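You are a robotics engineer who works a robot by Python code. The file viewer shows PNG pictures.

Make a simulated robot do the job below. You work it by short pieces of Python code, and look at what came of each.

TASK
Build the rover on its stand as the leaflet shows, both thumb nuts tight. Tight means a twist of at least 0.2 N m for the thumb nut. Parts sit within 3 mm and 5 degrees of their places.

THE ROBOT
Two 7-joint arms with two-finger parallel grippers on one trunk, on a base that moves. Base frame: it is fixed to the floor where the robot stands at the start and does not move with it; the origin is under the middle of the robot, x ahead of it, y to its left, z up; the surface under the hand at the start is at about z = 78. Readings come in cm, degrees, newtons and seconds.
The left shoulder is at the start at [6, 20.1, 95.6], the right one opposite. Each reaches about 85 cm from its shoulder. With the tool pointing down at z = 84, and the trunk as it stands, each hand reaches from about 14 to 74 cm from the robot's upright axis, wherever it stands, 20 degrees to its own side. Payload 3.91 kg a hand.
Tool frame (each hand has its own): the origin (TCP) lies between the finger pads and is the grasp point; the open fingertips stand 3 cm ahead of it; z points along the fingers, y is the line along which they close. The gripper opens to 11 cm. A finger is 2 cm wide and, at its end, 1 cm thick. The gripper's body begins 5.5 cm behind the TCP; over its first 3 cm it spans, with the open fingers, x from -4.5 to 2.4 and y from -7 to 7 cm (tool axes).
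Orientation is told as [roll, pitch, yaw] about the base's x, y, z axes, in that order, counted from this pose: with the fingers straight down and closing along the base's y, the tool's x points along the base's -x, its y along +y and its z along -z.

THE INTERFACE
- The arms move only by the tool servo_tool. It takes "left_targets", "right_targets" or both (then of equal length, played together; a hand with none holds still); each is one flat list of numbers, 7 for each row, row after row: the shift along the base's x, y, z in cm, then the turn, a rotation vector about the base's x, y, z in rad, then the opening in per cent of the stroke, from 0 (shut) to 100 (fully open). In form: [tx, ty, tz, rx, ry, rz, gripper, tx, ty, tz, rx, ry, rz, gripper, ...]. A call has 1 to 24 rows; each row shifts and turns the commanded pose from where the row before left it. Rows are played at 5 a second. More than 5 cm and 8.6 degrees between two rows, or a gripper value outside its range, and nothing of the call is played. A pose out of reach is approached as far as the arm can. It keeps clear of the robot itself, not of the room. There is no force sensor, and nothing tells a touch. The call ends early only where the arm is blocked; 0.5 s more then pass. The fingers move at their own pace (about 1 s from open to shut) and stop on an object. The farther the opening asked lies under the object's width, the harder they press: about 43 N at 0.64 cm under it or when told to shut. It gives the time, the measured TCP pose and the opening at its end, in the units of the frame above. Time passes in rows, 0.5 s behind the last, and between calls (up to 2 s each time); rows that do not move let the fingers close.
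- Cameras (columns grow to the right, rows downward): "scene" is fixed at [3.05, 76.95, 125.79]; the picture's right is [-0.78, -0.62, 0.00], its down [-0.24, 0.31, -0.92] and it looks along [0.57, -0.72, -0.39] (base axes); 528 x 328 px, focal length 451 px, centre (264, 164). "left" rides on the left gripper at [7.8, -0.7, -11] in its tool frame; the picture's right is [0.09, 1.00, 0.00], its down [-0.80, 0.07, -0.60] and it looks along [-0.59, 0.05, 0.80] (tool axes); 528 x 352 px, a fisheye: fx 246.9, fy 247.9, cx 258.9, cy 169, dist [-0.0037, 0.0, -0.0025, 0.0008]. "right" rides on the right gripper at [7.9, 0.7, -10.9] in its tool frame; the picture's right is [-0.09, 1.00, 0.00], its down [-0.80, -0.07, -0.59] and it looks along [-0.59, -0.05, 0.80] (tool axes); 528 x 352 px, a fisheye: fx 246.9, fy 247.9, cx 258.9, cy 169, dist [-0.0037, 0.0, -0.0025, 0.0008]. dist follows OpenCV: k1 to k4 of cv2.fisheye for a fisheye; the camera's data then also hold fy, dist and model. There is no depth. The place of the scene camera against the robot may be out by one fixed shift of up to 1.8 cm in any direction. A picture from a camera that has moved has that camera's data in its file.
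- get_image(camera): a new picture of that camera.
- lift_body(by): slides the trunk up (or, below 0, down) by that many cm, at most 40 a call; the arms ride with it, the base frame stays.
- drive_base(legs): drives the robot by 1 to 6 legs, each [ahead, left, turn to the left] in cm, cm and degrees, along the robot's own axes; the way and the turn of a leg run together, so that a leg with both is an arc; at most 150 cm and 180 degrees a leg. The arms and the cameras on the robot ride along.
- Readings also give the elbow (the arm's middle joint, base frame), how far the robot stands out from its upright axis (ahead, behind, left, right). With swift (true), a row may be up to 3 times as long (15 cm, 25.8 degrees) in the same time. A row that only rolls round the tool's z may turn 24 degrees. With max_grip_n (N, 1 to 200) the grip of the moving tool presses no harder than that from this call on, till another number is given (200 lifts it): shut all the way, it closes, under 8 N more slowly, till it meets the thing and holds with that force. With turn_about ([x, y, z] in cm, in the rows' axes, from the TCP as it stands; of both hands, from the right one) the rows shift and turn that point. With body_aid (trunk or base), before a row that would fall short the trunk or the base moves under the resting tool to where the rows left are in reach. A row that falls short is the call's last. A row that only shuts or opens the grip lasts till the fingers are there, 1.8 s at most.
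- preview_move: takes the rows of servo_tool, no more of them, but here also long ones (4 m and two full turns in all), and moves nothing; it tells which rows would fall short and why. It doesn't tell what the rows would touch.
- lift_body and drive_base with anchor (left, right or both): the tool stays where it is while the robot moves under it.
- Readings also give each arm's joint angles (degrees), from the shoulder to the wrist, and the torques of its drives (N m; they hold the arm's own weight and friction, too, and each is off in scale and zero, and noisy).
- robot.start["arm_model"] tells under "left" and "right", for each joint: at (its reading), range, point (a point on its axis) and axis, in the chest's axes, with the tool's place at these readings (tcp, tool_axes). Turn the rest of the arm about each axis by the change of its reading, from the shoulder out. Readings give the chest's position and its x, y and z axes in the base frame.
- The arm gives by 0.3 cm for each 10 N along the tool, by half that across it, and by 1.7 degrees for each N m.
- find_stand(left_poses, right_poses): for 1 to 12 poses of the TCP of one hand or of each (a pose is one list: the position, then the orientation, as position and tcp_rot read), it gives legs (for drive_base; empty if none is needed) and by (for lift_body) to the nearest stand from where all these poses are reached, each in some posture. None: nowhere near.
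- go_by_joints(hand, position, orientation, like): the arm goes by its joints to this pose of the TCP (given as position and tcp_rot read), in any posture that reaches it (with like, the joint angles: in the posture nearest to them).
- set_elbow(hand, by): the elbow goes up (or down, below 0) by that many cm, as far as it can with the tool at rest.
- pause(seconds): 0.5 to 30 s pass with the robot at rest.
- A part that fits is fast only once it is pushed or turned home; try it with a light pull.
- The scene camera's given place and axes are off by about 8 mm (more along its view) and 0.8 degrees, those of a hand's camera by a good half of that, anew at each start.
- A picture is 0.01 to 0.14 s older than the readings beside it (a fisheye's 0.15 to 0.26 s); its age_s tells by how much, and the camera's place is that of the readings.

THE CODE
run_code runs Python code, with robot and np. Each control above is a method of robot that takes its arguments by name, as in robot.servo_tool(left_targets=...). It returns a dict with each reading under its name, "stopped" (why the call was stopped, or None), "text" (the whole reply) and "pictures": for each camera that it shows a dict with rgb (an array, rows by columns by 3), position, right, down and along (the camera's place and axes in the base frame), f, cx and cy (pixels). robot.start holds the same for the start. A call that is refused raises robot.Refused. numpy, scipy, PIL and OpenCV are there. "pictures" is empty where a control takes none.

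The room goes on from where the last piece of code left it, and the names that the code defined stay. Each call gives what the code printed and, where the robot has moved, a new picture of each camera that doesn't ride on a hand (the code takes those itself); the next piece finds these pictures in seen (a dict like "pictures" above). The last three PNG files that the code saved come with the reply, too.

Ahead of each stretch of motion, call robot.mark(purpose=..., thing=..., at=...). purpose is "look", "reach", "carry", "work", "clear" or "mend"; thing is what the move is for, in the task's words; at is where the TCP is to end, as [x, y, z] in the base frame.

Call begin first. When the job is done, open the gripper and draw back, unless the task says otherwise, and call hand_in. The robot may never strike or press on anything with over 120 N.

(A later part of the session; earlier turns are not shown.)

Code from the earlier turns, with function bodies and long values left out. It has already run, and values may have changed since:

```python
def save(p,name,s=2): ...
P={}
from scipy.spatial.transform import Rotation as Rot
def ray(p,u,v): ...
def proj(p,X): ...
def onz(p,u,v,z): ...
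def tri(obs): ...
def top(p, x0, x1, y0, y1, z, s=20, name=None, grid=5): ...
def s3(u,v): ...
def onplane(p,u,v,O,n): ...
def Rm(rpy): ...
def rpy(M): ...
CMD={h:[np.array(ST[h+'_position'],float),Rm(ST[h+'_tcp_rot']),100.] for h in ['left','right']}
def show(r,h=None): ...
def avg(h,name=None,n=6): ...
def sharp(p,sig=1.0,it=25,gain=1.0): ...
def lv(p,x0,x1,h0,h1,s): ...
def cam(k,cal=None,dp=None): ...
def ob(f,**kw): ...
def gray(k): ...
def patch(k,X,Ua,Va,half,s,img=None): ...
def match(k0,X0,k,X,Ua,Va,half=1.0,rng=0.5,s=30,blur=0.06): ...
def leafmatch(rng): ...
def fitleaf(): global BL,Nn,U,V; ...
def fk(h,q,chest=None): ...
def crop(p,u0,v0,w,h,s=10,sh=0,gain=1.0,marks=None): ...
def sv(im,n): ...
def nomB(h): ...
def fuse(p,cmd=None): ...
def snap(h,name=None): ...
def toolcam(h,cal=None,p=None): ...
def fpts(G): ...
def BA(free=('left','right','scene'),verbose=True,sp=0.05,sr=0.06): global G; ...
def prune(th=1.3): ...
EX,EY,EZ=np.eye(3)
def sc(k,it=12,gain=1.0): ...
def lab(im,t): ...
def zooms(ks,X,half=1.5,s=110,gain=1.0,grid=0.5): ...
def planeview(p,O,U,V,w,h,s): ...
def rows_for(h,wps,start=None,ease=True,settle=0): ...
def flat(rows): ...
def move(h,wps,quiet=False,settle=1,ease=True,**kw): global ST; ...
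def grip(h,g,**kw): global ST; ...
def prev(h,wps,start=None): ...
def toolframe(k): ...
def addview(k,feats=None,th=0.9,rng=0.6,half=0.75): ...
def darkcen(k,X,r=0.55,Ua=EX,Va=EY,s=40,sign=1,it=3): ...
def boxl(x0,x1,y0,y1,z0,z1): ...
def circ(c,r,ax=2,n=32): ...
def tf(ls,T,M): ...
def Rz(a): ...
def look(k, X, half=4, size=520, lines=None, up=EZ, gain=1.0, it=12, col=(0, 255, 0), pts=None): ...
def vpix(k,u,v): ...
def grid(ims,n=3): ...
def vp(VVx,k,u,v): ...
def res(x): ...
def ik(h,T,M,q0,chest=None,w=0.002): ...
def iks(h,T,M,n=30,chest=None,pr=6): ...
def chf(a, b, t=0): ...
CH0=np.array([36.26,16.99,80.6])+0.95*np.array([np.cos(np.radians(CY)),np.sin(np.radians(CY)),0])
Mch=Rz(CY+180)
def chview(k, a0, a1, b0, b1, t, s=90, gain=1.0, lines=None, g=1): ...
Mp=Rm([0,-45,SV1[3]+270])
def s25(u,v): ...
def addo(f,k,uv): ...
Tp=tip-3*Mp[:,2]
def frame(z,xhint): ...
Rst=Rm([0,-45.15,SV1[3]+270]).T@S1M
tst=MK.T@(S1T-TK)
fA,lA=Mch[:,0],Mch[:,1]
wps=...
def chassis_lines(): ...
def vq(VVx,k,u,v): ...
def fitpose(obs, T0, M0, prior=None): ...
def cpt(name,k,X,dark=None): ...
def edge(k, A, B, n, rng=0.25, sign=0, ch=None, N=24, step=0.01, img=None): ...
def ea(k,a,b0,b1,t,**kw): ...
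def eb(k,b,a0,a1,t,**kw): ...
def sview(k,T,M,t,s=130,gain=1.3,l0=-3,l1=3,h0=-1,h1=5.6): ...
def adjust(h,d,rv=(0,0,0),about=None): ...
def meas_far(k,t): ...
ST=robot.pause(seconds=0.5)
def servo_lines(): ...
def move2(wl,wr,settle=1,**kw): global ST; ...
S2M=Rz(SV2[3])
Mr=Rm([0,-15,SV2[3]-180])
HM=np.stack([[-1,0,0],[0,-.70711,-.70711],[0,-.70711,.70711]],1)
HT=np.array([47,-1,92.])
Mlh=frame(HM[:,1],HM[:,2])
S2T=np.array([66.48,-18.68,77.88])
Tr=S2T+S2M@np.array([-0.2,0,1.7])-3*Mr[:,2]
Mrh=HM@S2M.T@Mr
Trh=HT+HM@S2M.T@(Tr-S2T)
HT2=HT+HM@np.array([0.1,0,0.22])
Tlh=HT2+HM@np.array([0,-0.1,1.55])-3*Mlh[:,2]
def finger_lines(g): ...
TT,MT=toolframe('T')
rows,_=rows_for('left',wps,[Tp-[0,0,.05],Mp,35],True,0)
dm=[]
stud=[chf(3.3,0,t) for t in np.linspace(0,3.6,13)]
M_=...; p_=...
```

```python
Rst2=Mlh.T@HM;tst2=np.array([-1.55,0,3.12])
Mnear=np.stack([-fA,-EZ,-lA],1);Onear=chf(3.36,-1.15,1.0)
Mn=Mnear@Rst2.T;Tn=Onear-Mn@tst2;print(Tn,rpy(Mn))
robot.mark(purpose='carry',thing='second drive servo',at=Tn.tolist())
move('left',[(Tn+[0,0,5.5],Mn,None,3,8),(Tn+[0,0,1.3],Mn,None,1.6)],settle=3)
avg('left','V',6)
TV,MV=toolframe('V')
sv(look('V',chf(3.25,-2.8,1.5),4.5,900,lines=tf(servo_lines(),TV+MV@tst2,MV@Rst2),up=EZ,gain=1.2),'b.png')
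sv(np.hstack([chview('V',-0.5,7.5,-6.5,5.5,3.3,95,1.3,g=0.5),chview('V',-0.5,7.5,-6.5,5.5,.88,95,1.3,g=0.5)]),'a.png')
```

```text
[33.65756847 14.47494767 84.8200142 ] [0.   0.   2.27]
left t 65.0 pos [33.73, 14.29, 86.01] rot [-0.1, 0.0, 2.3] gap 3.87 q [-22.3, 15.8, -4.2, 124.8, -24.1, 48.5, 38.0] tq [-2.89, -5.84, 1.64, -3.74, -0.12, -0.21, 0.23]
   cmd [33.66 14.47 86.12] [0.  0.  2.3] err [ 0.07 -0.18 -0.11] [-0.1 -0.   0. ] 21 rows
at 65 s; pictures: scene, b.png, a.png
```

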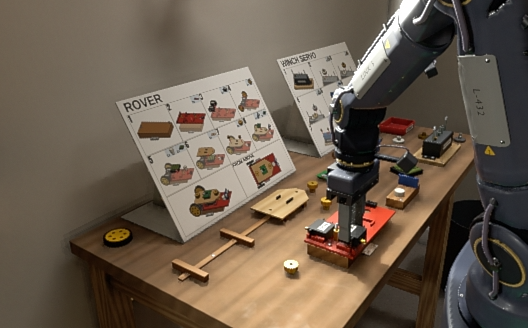

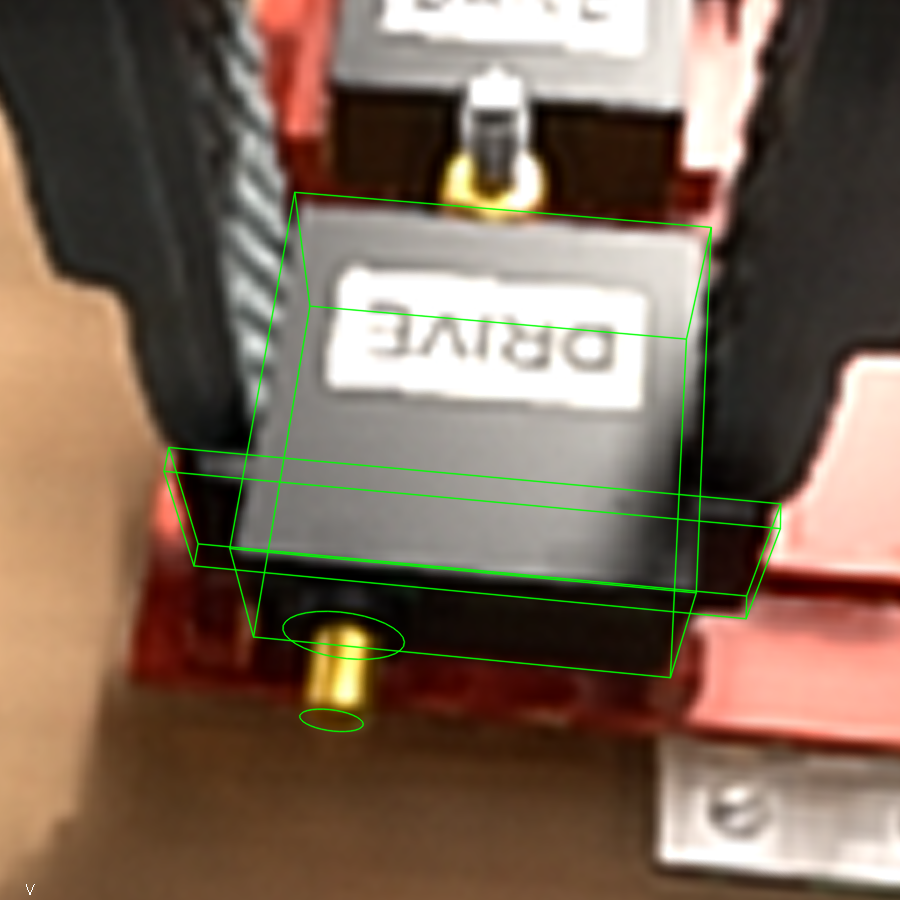

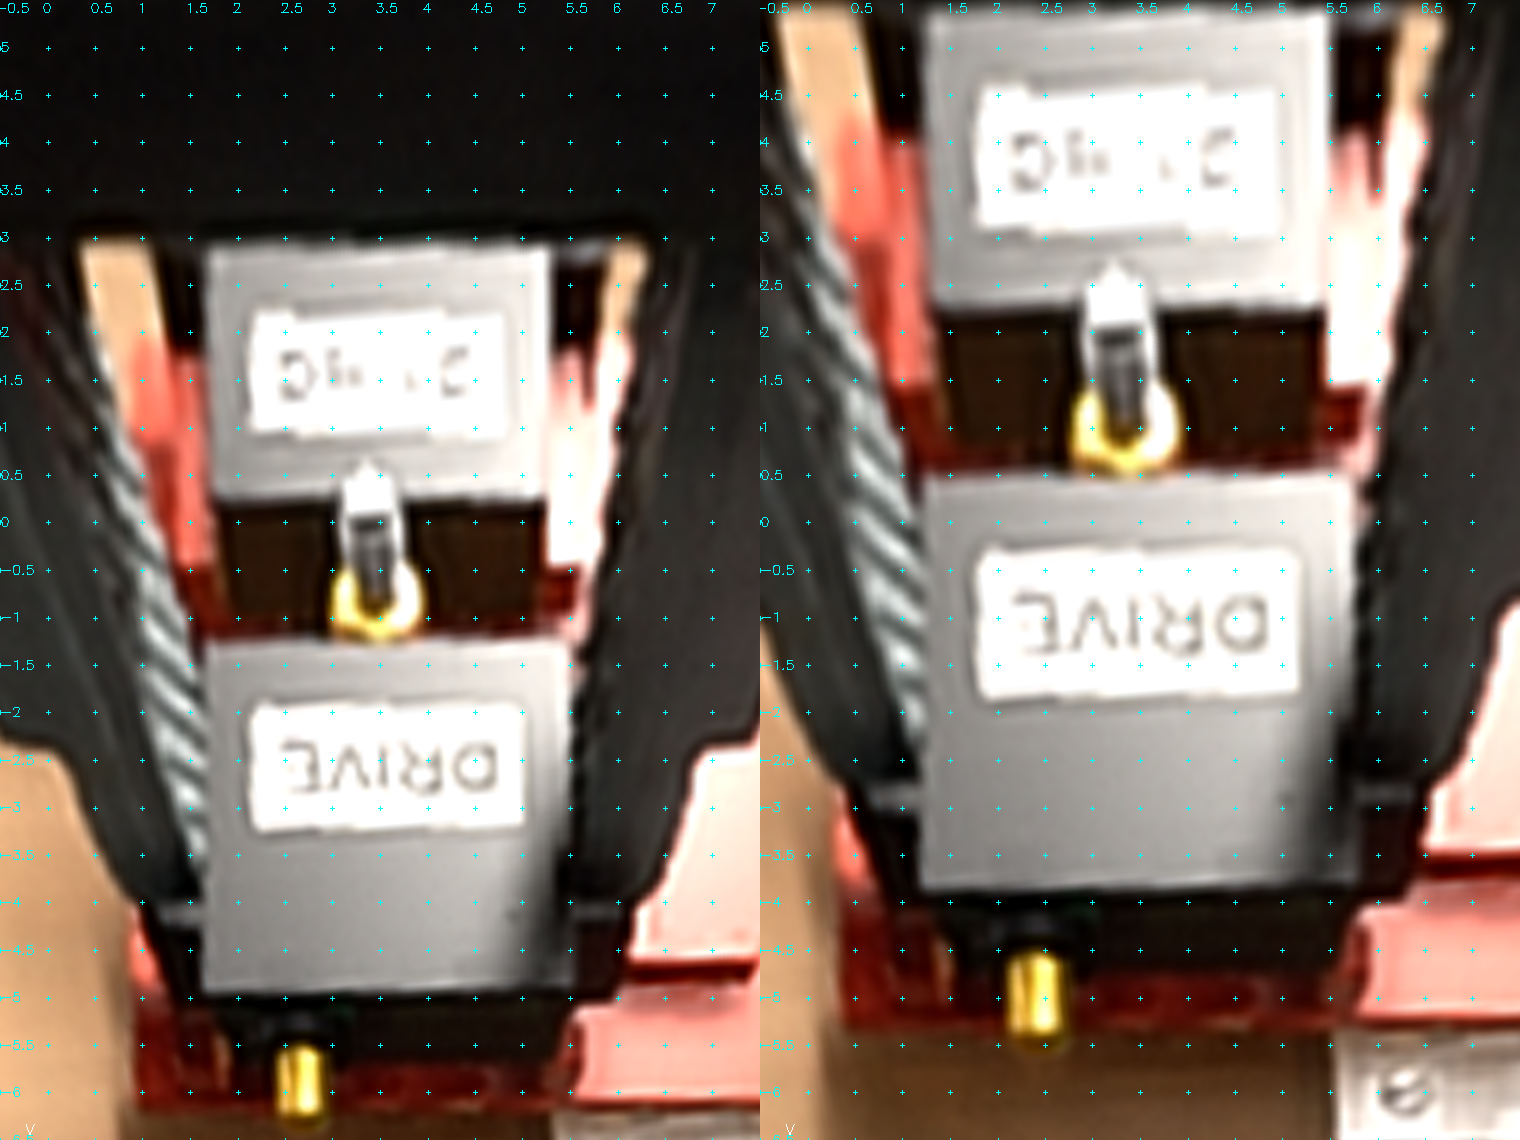

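```python
def meas_near(k,t):
    print('cam',np.round(Mch.T@(cam(k)['position']-CH0),2))
    print('chassis near edge',eb(k,-5,7,10,0),eb(k,-5,14,19,0),'far edge',eb(k,5,13,16,0),'rear',ea(k,0.05,-4.9,-4,0),'front',ea(k,20.05,-4,-2,0))
    print('servo1 sides',ea(k,1.36,1.5,3.2,2),ea(k,5.36,1.5,3.2,2),'bottom',eb(k,1.2,1.6,2.6,2),eb(k,1.2,4.1,5.1,2))
    print('servo2 sides',ea(k,1.45,-2.2,-1.4,t,rng=.3,sign=1),ea(k,1.45,-4.8,-4.3,t,rng=.3,sign=1),ea(k,5.45,-2.2,-1.4,t,rng=.3,sign=-1),'bottom',eb(k,-1.2,1.8,2.6,t),eb(k,-1.2,4.3,5.2,t),'top',eb(k,-4.95,1.8,2.6,t),eb(k,-4.95,3.6,4.6,t))
    print('label',ea(k,2.05,-3,-2.1,t),ea(k,4.95,-3,-2.1,t),eb(k,-1.9,2.4,4.6,t),eb(k,-3.25,2.4,4.6,t))
meas_near('V',3.2)
print('label1 V',ea('V',1.9,2,3,2),ea('V',4.8,2,3,2),eb('V',1.9,2.2,2.8,2),eb('V',3.25,2.4,4.6,2))
print('label1 O2',ea('O2',1.9,2,3,2),ea('O2',4.8,2,3,2),eb('O2',1.9,2.2,4.6,2),eb('O2',3.25,2.4,4.6,2))
avg('right','R6',4);avg('scene','sV',4)
sv(np.hstack([look(k,chf(3.3,-1,1.5),6,700,lines=tf(servo_lines(),TV+MV@tst2,MV@Rst2)+tf(chassis_lines(),CH0,Mch),gain=1.3) for k in ['R6','sV']]),'a.png')
sv(chview('V',-1,21,-6,6,0,65),'b.png')
```

```text
cam [  4.11 -10.98  16.78]
chassis near edge -4.858 -4.83 far edge 5.133 rear 0.118 front 20.048
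servo1 sides 1.477 5.378 bottom 1.329 1.331
servo2 sides 1.669 1.601 5.525 bottom -1.165 -1.146 top -4.899 -4.88
label 2.145 4.992 -1.885 -3.123
label1 V 1.971 4.865 2.094 3.414
label1 O2 1.895 4.78 1.889 3.184
at 65 s; pictures: a.png, b.png
```

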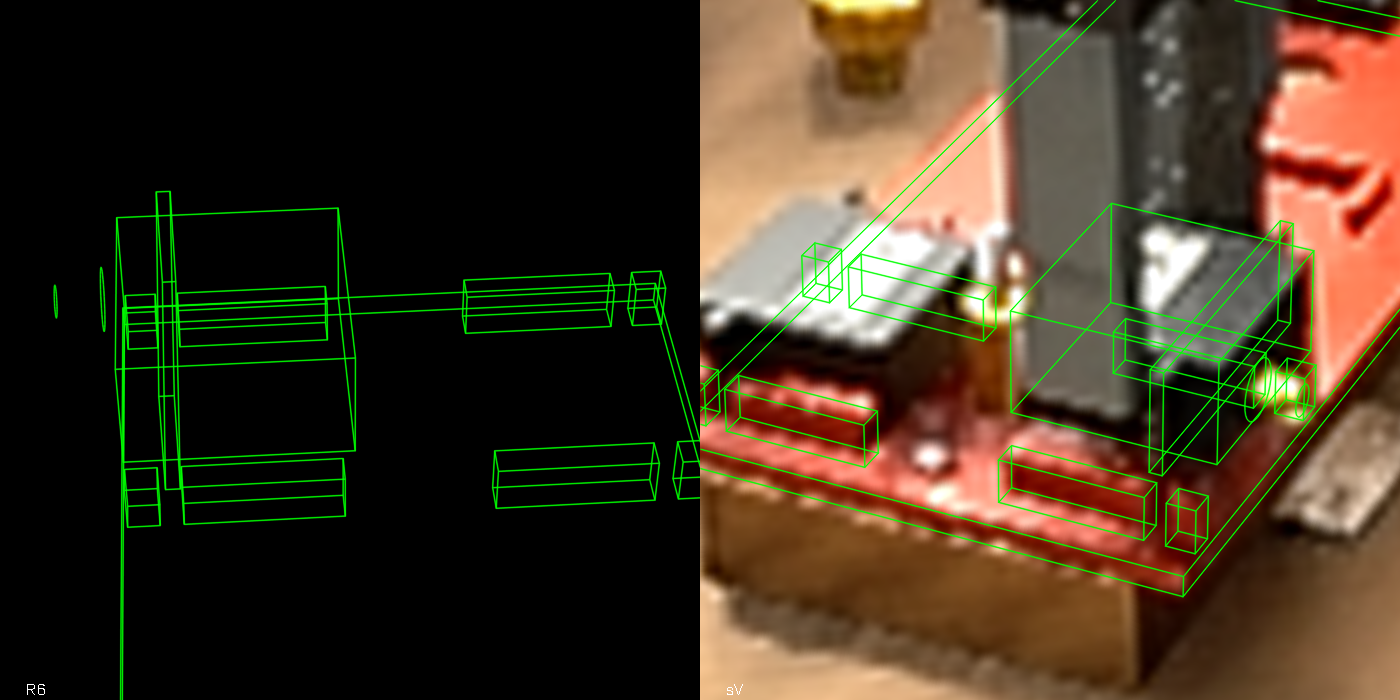

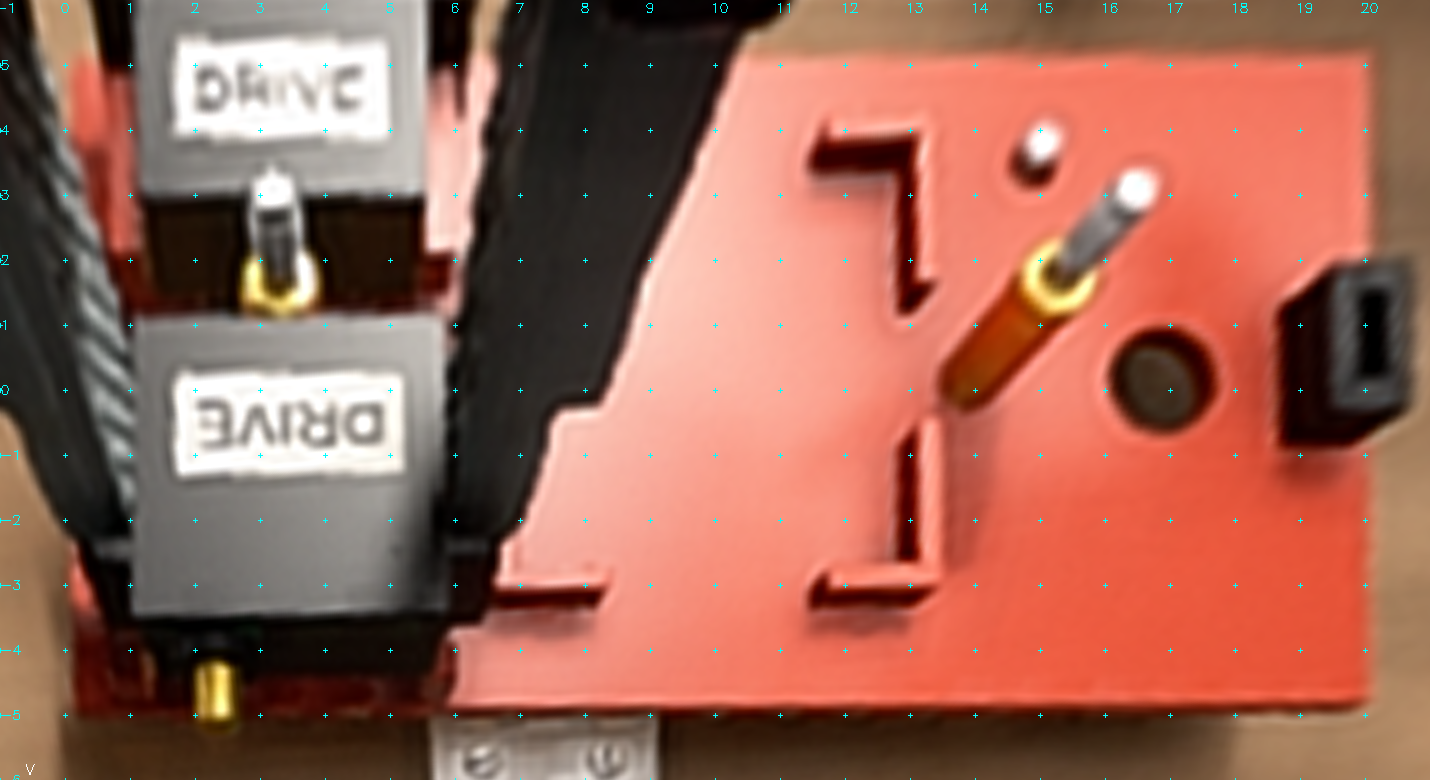

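```python
q_,M_=adjust('left',fA*-.15+lA*.08-EZ*.2,(0,0,-0.1))
move('left',[(q_,M_,None,0.2,2),(q_-[0,0,0.5],M_,None,0.17)],settle=3)
avg('left','W',6)
meas_near('W',2.55)
sv(np.hstack([chview('W',-0.5,7.5,-6.5,5.5,2.55,85,1.3,g=0.5),chview('W',-0.5,7.5,-6.5,5.5,.88,85,3,g=0.5)]),'a.png')
```

```text
left t 66.7 pos [33.73, 14.53, 85.52] rot [-0.1, 0.1, 2.3] gap 3.87 q [-21.8, 16.6, -4.7, 125.2, -24.6, 47.0, 37.8] tq [-2.91, -5.8, 1.48, -4.24, -0.15, -0.22, 0.24]
   cmd [33.73 14.63 85.42] [0.  0.  2.2] err [-0.  -0.1  0.1] [-0.1  0.1  0.1] 8 rows
cam [  3.85 -10.95  16.13]
chassis near edge -4.874 -4.851 far edge 5.124 rear 0.016 front 19.996
servo1 sides 1.384 5.253 bottom 1.323 1.335
servo2 sides 1.493 1.343 5.269 bottom -1.144 -1.148 top -4.887 -4.859
label 1.893 4.75 -1.872 -3.107
at 67 s; pictures: scene, a.png
```

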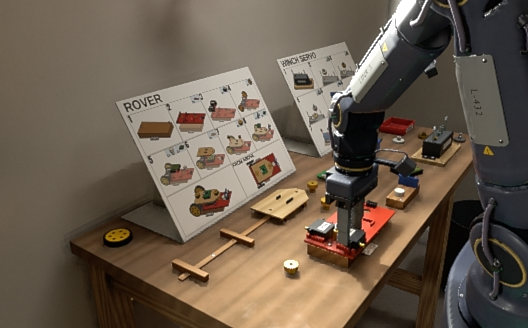

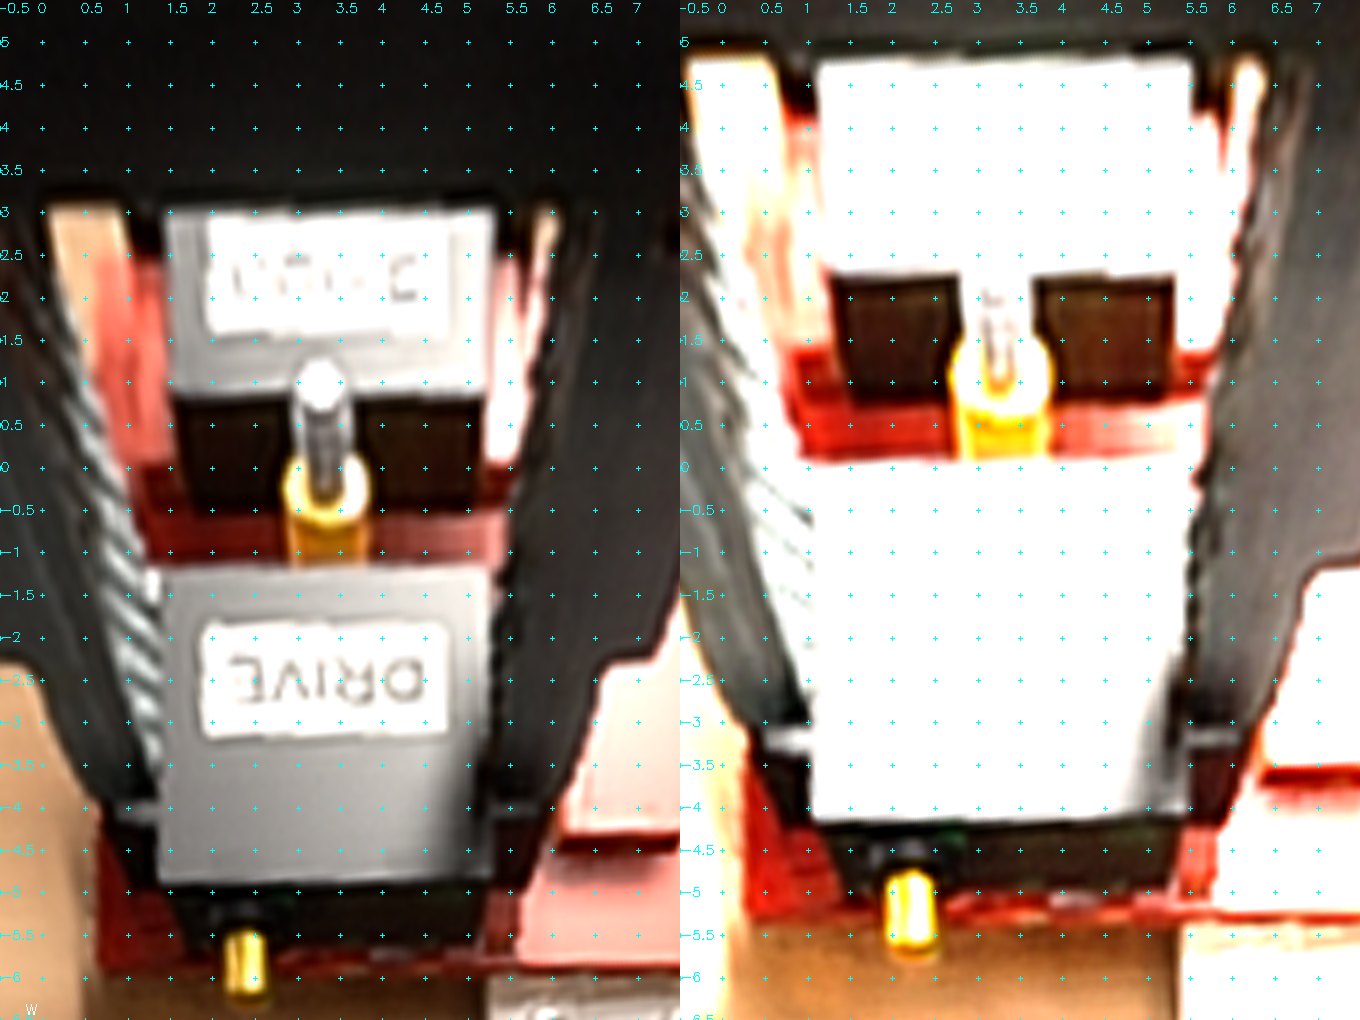

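```python
move('left',[(CMD['left'][0]-[0,0,1.1],None,None,0.22)],settle=3)
avg('left','X',6);avg('scene','sX',4)
meas_near('X',2.0)
sv(np.hstack([chview('X',-0.5,7.5,-6.5,5.5,2.0,70,1.3,g=0.5),look('sX',chf(3.3,-1,1),6,840,gain=1.3)]),'a.png')
```

```text
left t 68.4 pos [33.77, 14.52, 85.01] rot [0.2, -0.1, 2.3] gap 3.87 q [-21.9, 17.4, -4.9, 125.4, -25.2, 46.1, 38.4] tq [-1.77, -1.1, 0.6, -0.52, -0.01, -0.77, 0.25]
   cmd [33.73 14.63 84.32] [0.  0.  2.2] err [ 0.04 -0.11  0.69] [ 0.2 -0.1  0.1] 8 rows
cam [  3.96 -11.01  15.73]
chassis near edge -4.886 -4.865 far edge 5.165 rear 0.058 front 20.072
servo1 sides 1.43 5.364 bottom 1.34 1.322
servo2 sides 1.433 1.352 5.321 bottom -1.041 -1.051 top -4.831 -4.806
label 1.91 4.79 -1.768 -3.051
at 68 s; pictures: scene, a.png
```

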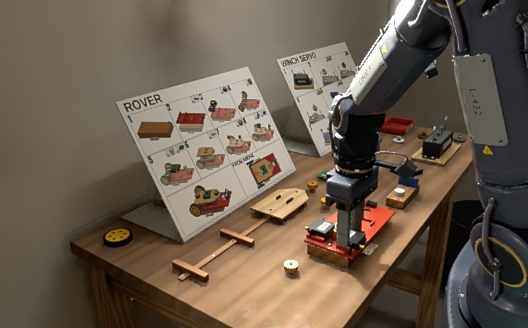

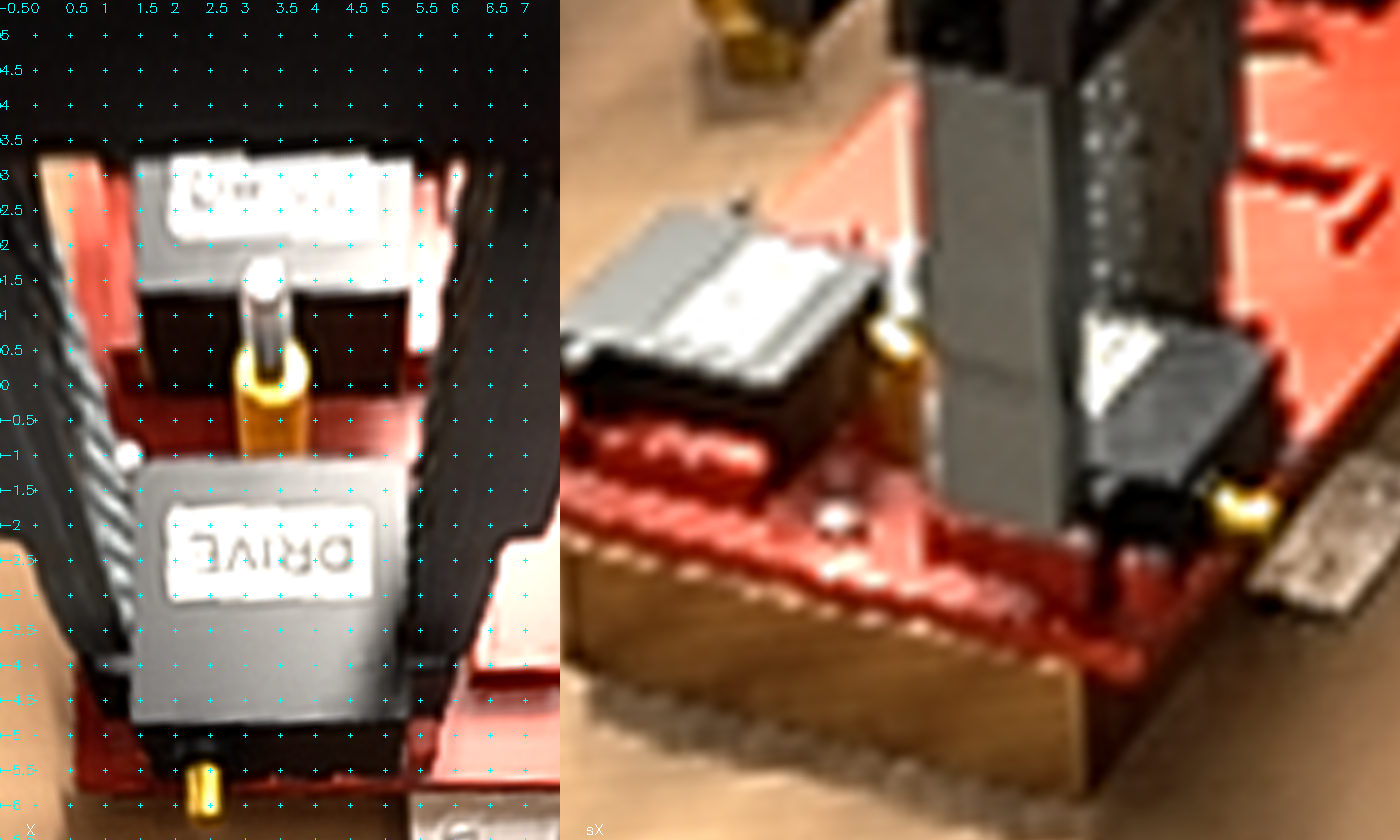

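```python
def wheel_lines(r=2.8,h=1.0): return circ([0,0,0],r,2,48)+circ([0,0,h],r,2,48)+[np.array([[0,0,0],[0,0,h]])]
W1=np.array([47.2,-11.0,78.0]);W2=np.array([73.4,36.55,78.0])
sv(grid([look(k,W1+[0,0,.5],4,lines=tf(wheel_lines(),W1,np.eye(3)),gain=1.3) for k in ['right0','L','scene1','left0','U','Q']]),'a.png')
sv(grid([look(k,W2+[0,0,.5],6,lines=tf(wheel_lines(),W2,np.eye(3)),gain=1.5) for k in ['left0','scene1','D']]),'b.png')
```

```text
at 68 s; pictures: a.png, b.png
```

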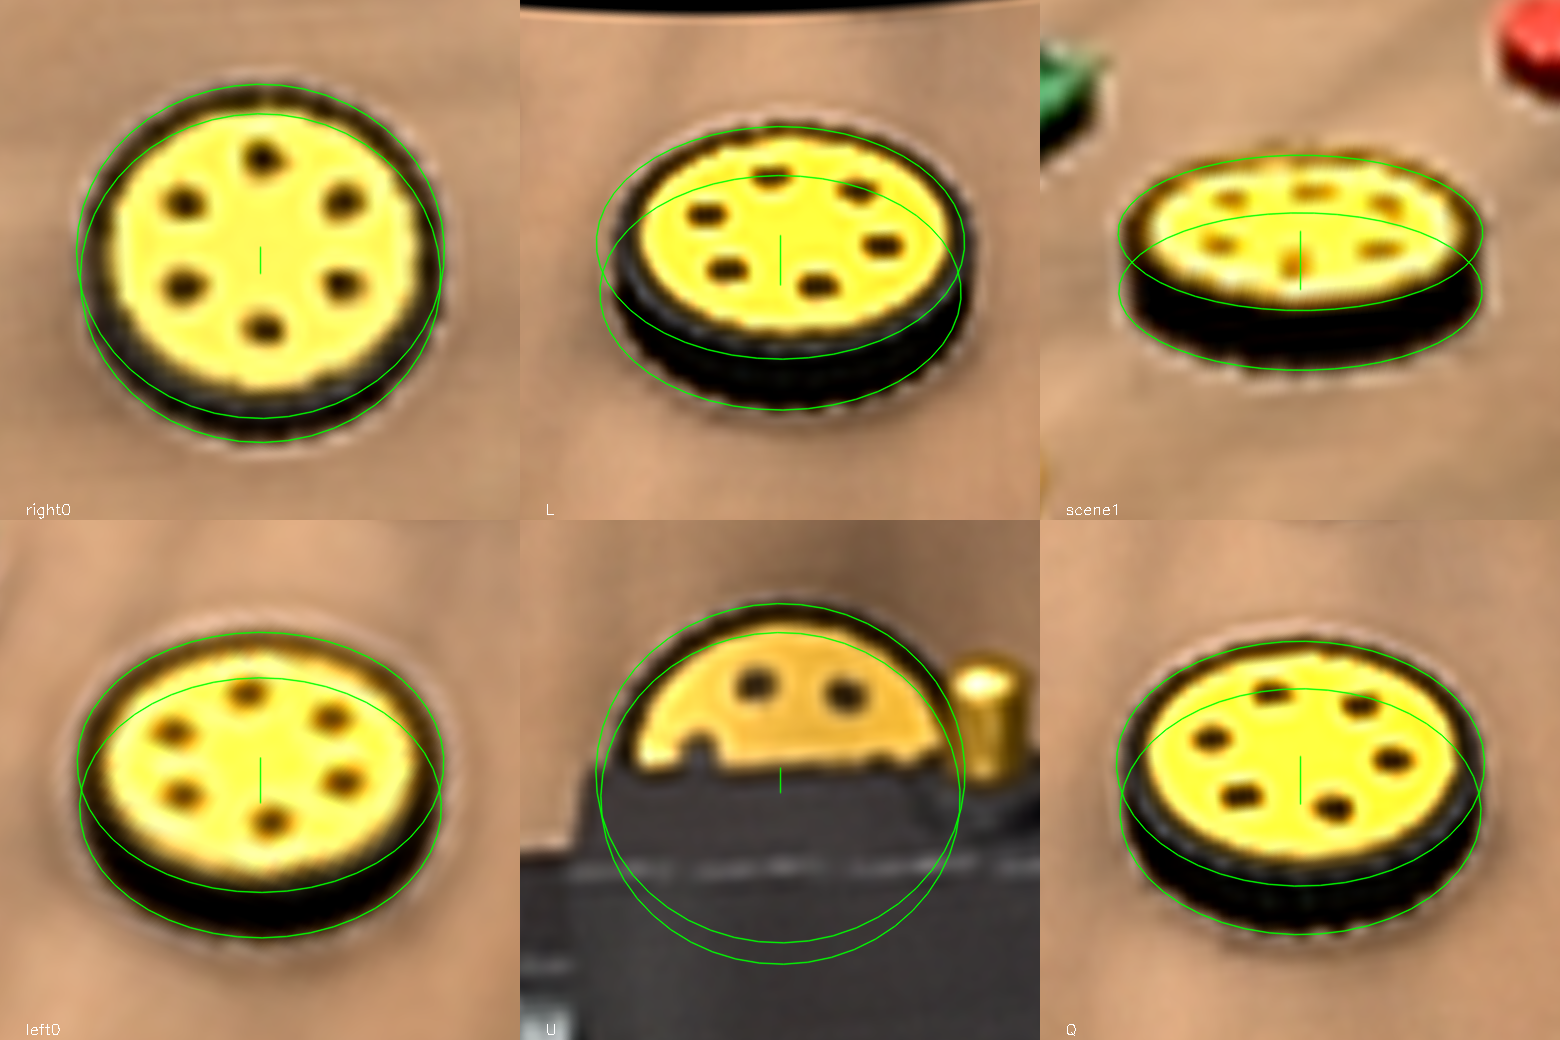

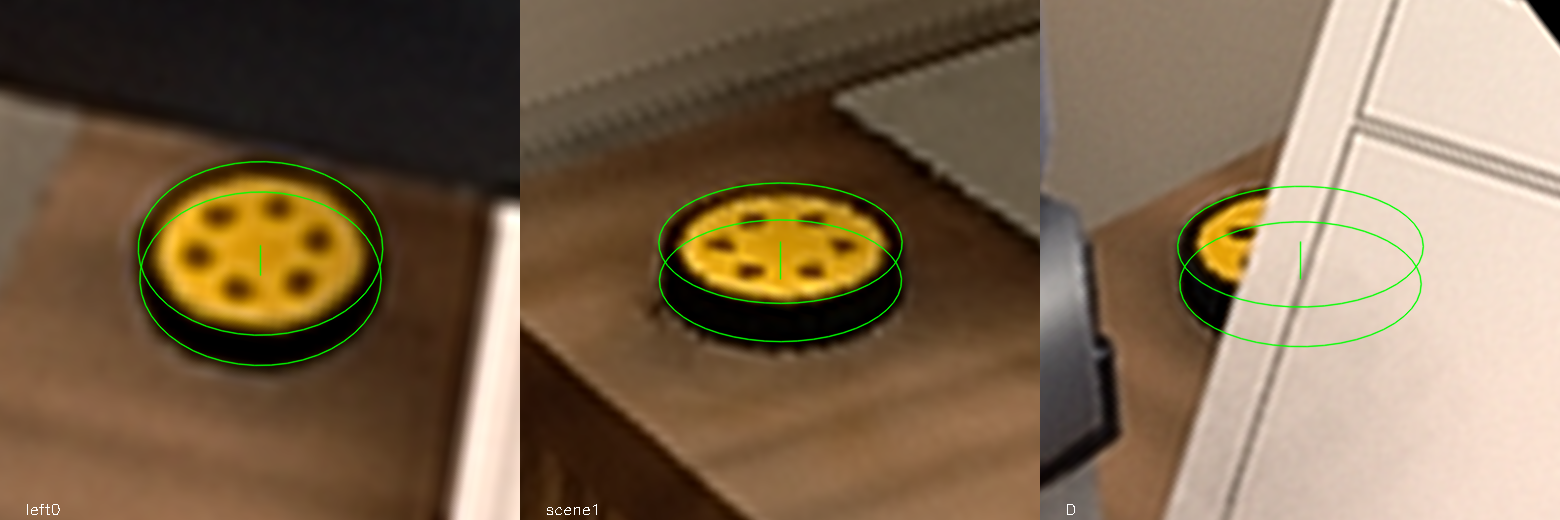

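```python
W1=np.array([47.2,-11.05,77.95])
Aw=np.array([0,-.70711,.70711]);Uw=np.array([0,.70711,.70711]);HW=np.array([47,0,91.])  # wheel centre at the handover
Mrw=Rm([45,0,0]);Mlw=frame(-Uw,-Aw);Tlw=HW+Aw*0.35-Uw*0.9-3*Mlw[:,2];Trw=HW-Aw*0.35-3*Mrw[:,2]
print(rpy(Mlw),Tlw,Trw)
Mfw=Rm([0,0,2.3]);Tfw=chf(2.33,5.85+.35,1.15+2.1)
prev('left',[(CMD['left'][0]+[0,0,7],None),(Tlw-8*Mlw[:,2],Mlw),(Tlw,Mlw),(Tfw+[3,0,6],Mfw),(Tfw,Mfw)])
prev('right',[([47.2,-11.05,86],[0,0,0]),([47.2,-11.05,81.1],[0,0,0]),(Trw,Mrw)])
robot.mark(purpose='clear',thing='second drive servo',at=[33.7,14.6,90])
move('left',[([33.73,14.6,84.9],None,15,1.0)],settle=0,ease=False,quiet=True)
grip('left',50)
move('left',[([33.9,14.6,90],None,50,2)],settle=2,quiet=True)
avg('left','Y',6)
robot.mark(purpose='reach',thing='wheel',at=[47.2,-11.05,81.1])
move2([([38,13,94],Rm([0,-10,-25]),70,3),(Tlw-8*Mlw[:,2],Mlw,70,3)],[([47.2,-11.05,90],[8,0,0],68,3),([47.2,-11.05,84.5],[0,0,0],68,2)],settle=2)
avg('right','R7',6)
sv(np.hstack([look('R7',W1+[0,0,.5],5,700,lines=tf(wheel_lines(),W1,np.eye(3)),gain=1.3),look('Y',chf(3.3,0,1),7,700,gain=1.1)]),'a.png')
save(sc('R7'),'b.png',2.5)
```

```text
[-2.54444375e-14 -4.50000000e+01 -9.00000000e+01] [47.          1.23743284 92.73240984] [47.         -1.87383184 92.87383184]
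every row is in reach
every row is in reach
left t 69.6 pos [33.65, 14.43, 84.93] rot [0.1, -0.2, 1.8] gap 5.47 q [-21.8, 17.4, -4.8, 125.6, -25.2, 45.9, 38.1] tq [-2.62, -5.89, 1.71, -3.3, -0.03, -0.23, 0.19]
left t 75.0 pos [47.03, 6.82, 98.44] rot [-0.1, -45.0, -90.2] gap 7.68 q [5.3, 24.0, 16.1, 93.9, 20.9, 60.5, -90.9] tq [-4.41, -10.64, 3.21, -4.58, 0.53, -0.35, 0.25]
right t 75.0 pos [47.14, -11.03, 84.63] rot [0.1, -0.2, -0.1] gap 7.51 q [-8.2, 36.4, 10.9, 97.5, -31.0, 56.8, 36.8] tq [-6.07, -15.34, 4.4, -3.54, -0.1, 0.06, -0.06]
    left err [ 0.03 -0.07  0.05] [ 0.   0.1 -0.3]
    right err [-0.06  0.02  0.13] [ 0.1 -0.2 -0.1]
at 75 s; pictures: scene, a.png, b.png
```

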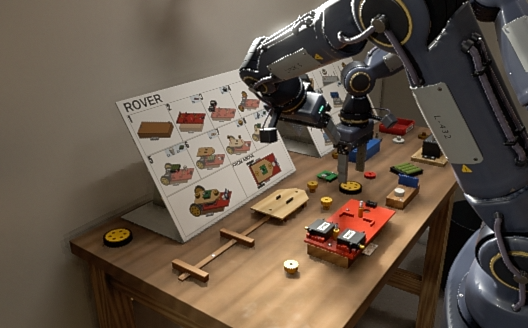

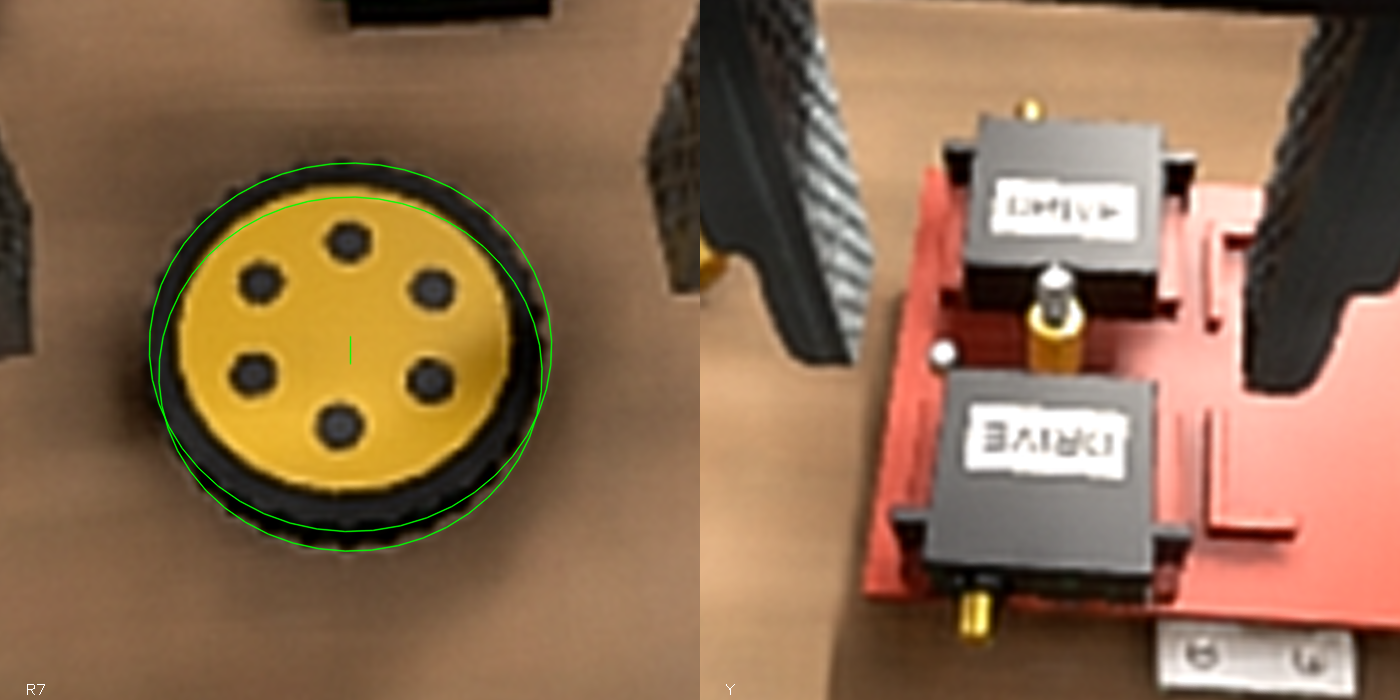

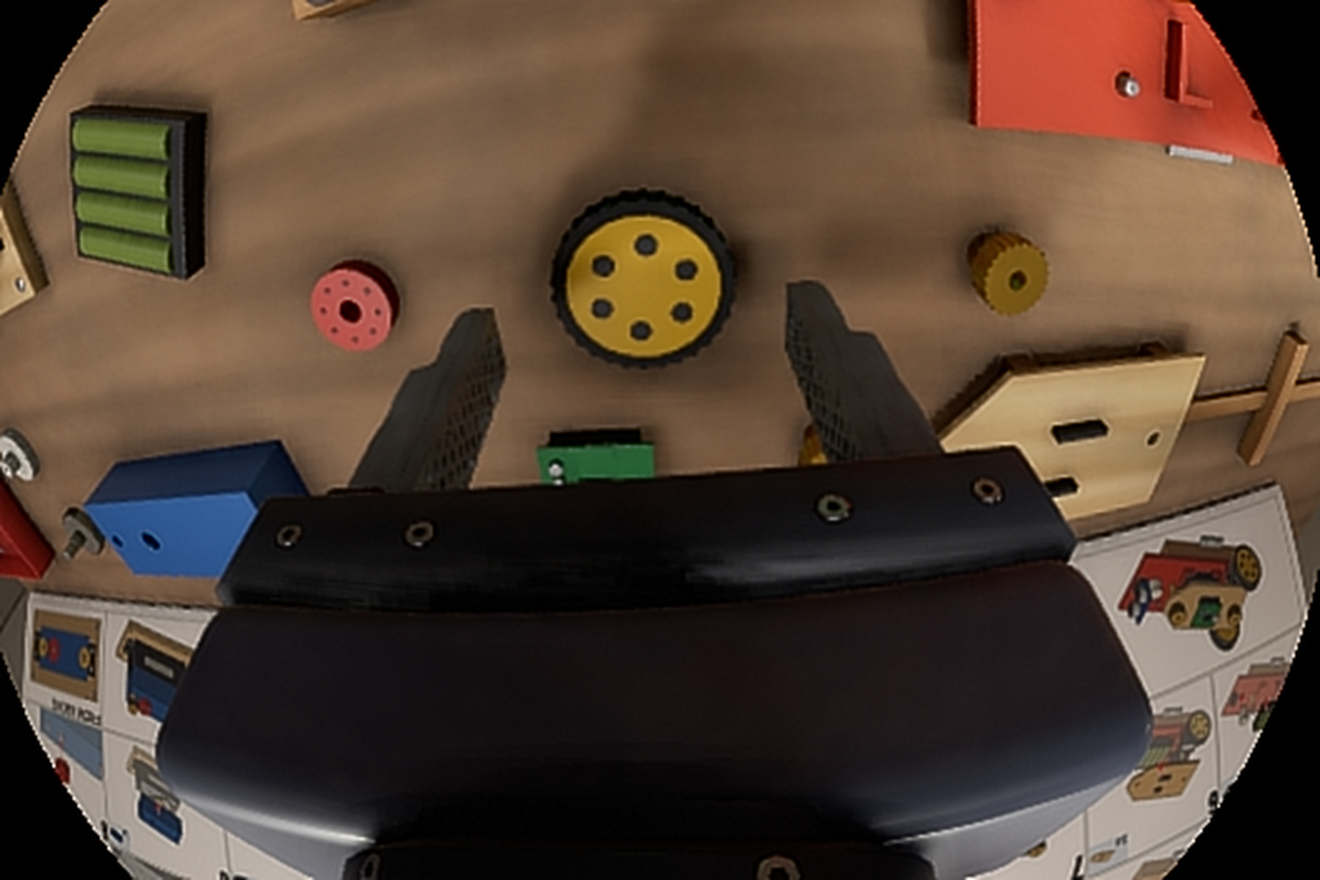

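```python
move('right',[([47.26,-10.98,81.08],[0,0,0],64,1.3)],settle=0)
grip('right',38)
avg('right','R8',4)
if 5.2<ST['right_finger_gap']<5.8:
    robot.mark(purpose='carry',thing='wheel',at=Trw.tolist())
    move('right',[([47.26,-10.98,83.5],None,None,1.4),(Trw,Mrw,None,3,7)],settle=3)
    avg('right','R9',4);avg('left','Z',6)
    MW=np.stack([EX,np.cross(Aw,EX),Aw],1)
    sv(np.hstack([crop(P['R8'],190,70,140,110,5,8,1.3),crop(P['R9'],190,70,140,110,5,8,1.3)]),'a.png')
    sv(np.hstack([look(k,HW,4.5,750,lines=tf(wheel_lines(),HW-Aw*.5,MW),up=Uw,gain=1.4) for k in ['Z','R9']]),'c.png')
```

```text
right t 76.5 pos [47.24, -11.03, 81.1] rot [0.1, -0.1, -0.1] gap 7.02 q [-7.8, 40.0, 9.3, 98.6, -32.7, 52.0, 37.9] tq [-5.92, -16.04, 4.47, -3.09, -0.14, 0.05, -0.07]
   cmd [ 47.26 -10.98  81.08] [0. 0. 0.] err [-0.02 -0.05  0.02] [ 0.1 -0.1 -0.1] 5 rows
right t 77.2 pos [47.06, -11.11, 81.18] rot [0.1, -0.1, -0.1] gap 5.45 q [-7.8, 40.0, 9.3, 98.7, -32.7, 52.0, 38.0] tq [-6.48, -16.26, 4.5, -3.07, -0.13, 0.07, -0.06]
right t 80.4 pos [46.77, -1.79, 92.8] rot [44.8, 0.1, -0.1] gap 5.45 q [16.3, 35.1, 37.6, 98.4, 4.7, 45.9, 11.5] tq [-6.29, -16.13, 7.08, -3.19, 0.35, -0.12, -0.02]
   cmd [47.   -1.87 92.87] [45.  0.  0.] err [-0.23  0.08 -0.07] [-0.2  0.1 -0.1] 14 rows
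at 80 s; pictures: scene, a.png, c.png
```

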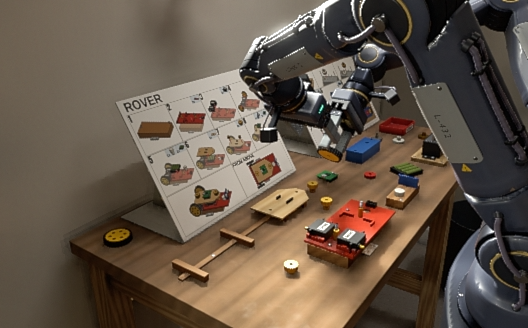

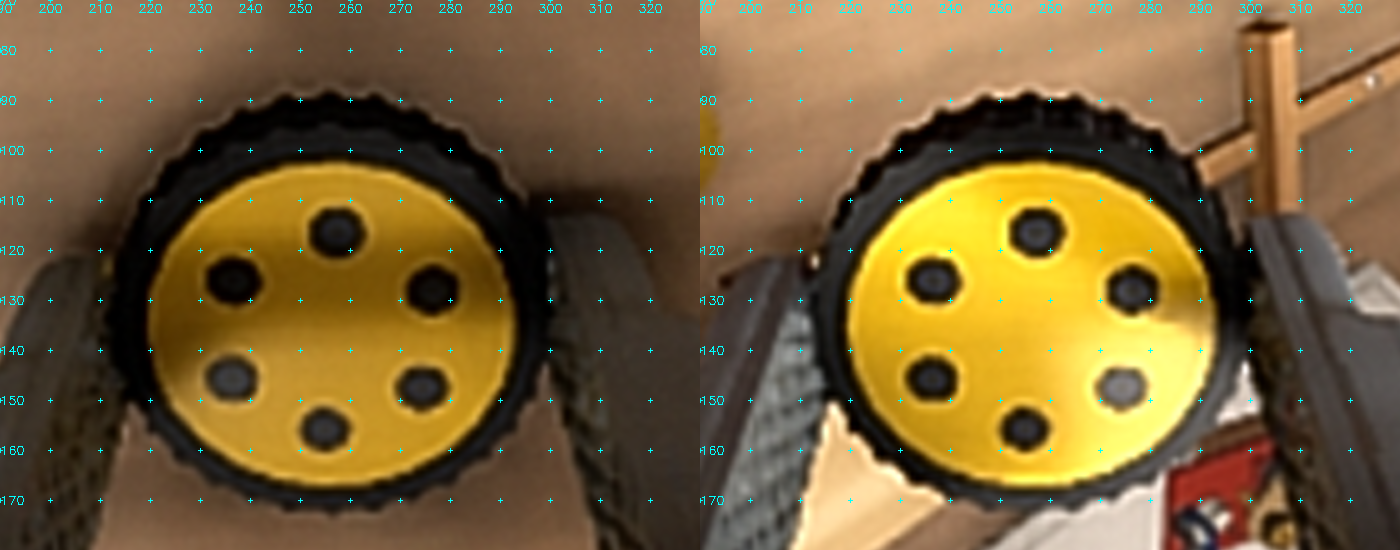

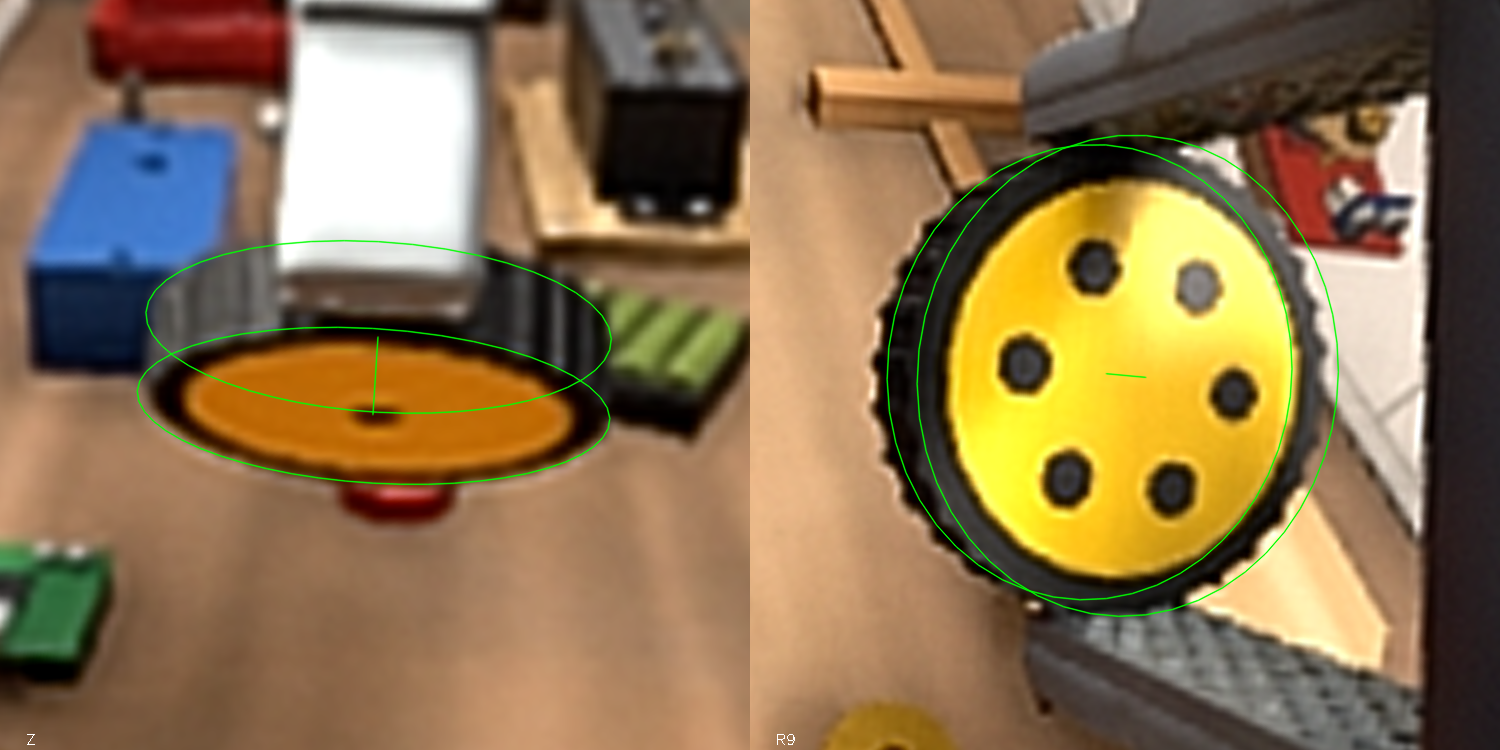

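```python
robot.mark(purpose='reach',thing='wheel',at=Tlw.tolist())
Tlw2=Tlw+[-0.06,0,0]
move('left',[(Tlw2-2*Mlw[:,2],Mlw,66,2.6),(Tlw2,Mlw,66,1.2)],settle=2)
avg('left','a',4)
sv(look('a',HW,5,750,lines=tf(wheel_lines(),HW-Aw*.5,MW),up=Uw,gain=1.4),'a.png')
grip('left',38)
if 5.2<ST['left_finger_gap']<5.8:
    robot.mark(purpose='clear',thing='wheel',at=(Trw-5*Mrw[:,2]).tolist())
    grip('right',62)
    move('right',[(Trw-5*Mrw[:,2],Mrw,62,2.0)],settle=3)
    avg('left','b',6);avg('right','R10',6)
    sv(np.hstack([look(k,HW,4.5,750,lines=tf(wheel_lines(),HW-Aw*.5,MW),up=Uw,gain=1.4) for k in ['b','R10']]),'c.png')
```

```text
left t 82.1 pos [47.0, 1.14, 92.64] rot [-0.1, -45.0, -90.1] gap 7.29 q [1.2, 31.8, 17.2, 98.1, 21.0, 47.5, -90.8] tq [-4.66, -11.65, 3.57, -4.34, 0.46, -0.25, 0.23]
   cmd [46.94  1.24 92.73] [ -0. -45. -90.] err [ 0.06 -0.1  -0.09] [ 0.   0.1 -0.2] 8 rows
left t 83.1 pos [46.95, 1.15, 92.67] rot [-0.2, -44.9, -90.0] gap 5.47 q [1.2, 31.7, 17.2, 98.1, 21.0, 47.5, -90.7] tq [-4.52, -11.13, 3.56, -4.7, 0.46, -0.38, 0.24]
right t 83.9 pos [46.73, -1.78, 92.84] rot [44.9, 0.0, 0.1] gap 6.87 q [16.3, 35.0, 37.6, 98.4, 4.7, 45.9, 11.6] tq [-5.68, -15.48, 6.86, -3.3, 0.35, -0.04, -0.05]
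right t 85.8 pos [46.86, -5.47, 96.42] rot [44.9, 0.0, 0.1] gap 6.87 q [20.7, 29.9, 39.1, 96.0, 7.1, 54.0, 9.6] tq [-5.65, -14.57, 6.62, -3.26, 0.38, -0.08, -0.05]
   cmd [47.   -5.41 96.41] [45.  0.  0.] err [-0.14 -0.06  0.01] [-0.1 -0.   0.1] 9 rows
at 86 s; pictures: scene, a.png, c.png
```

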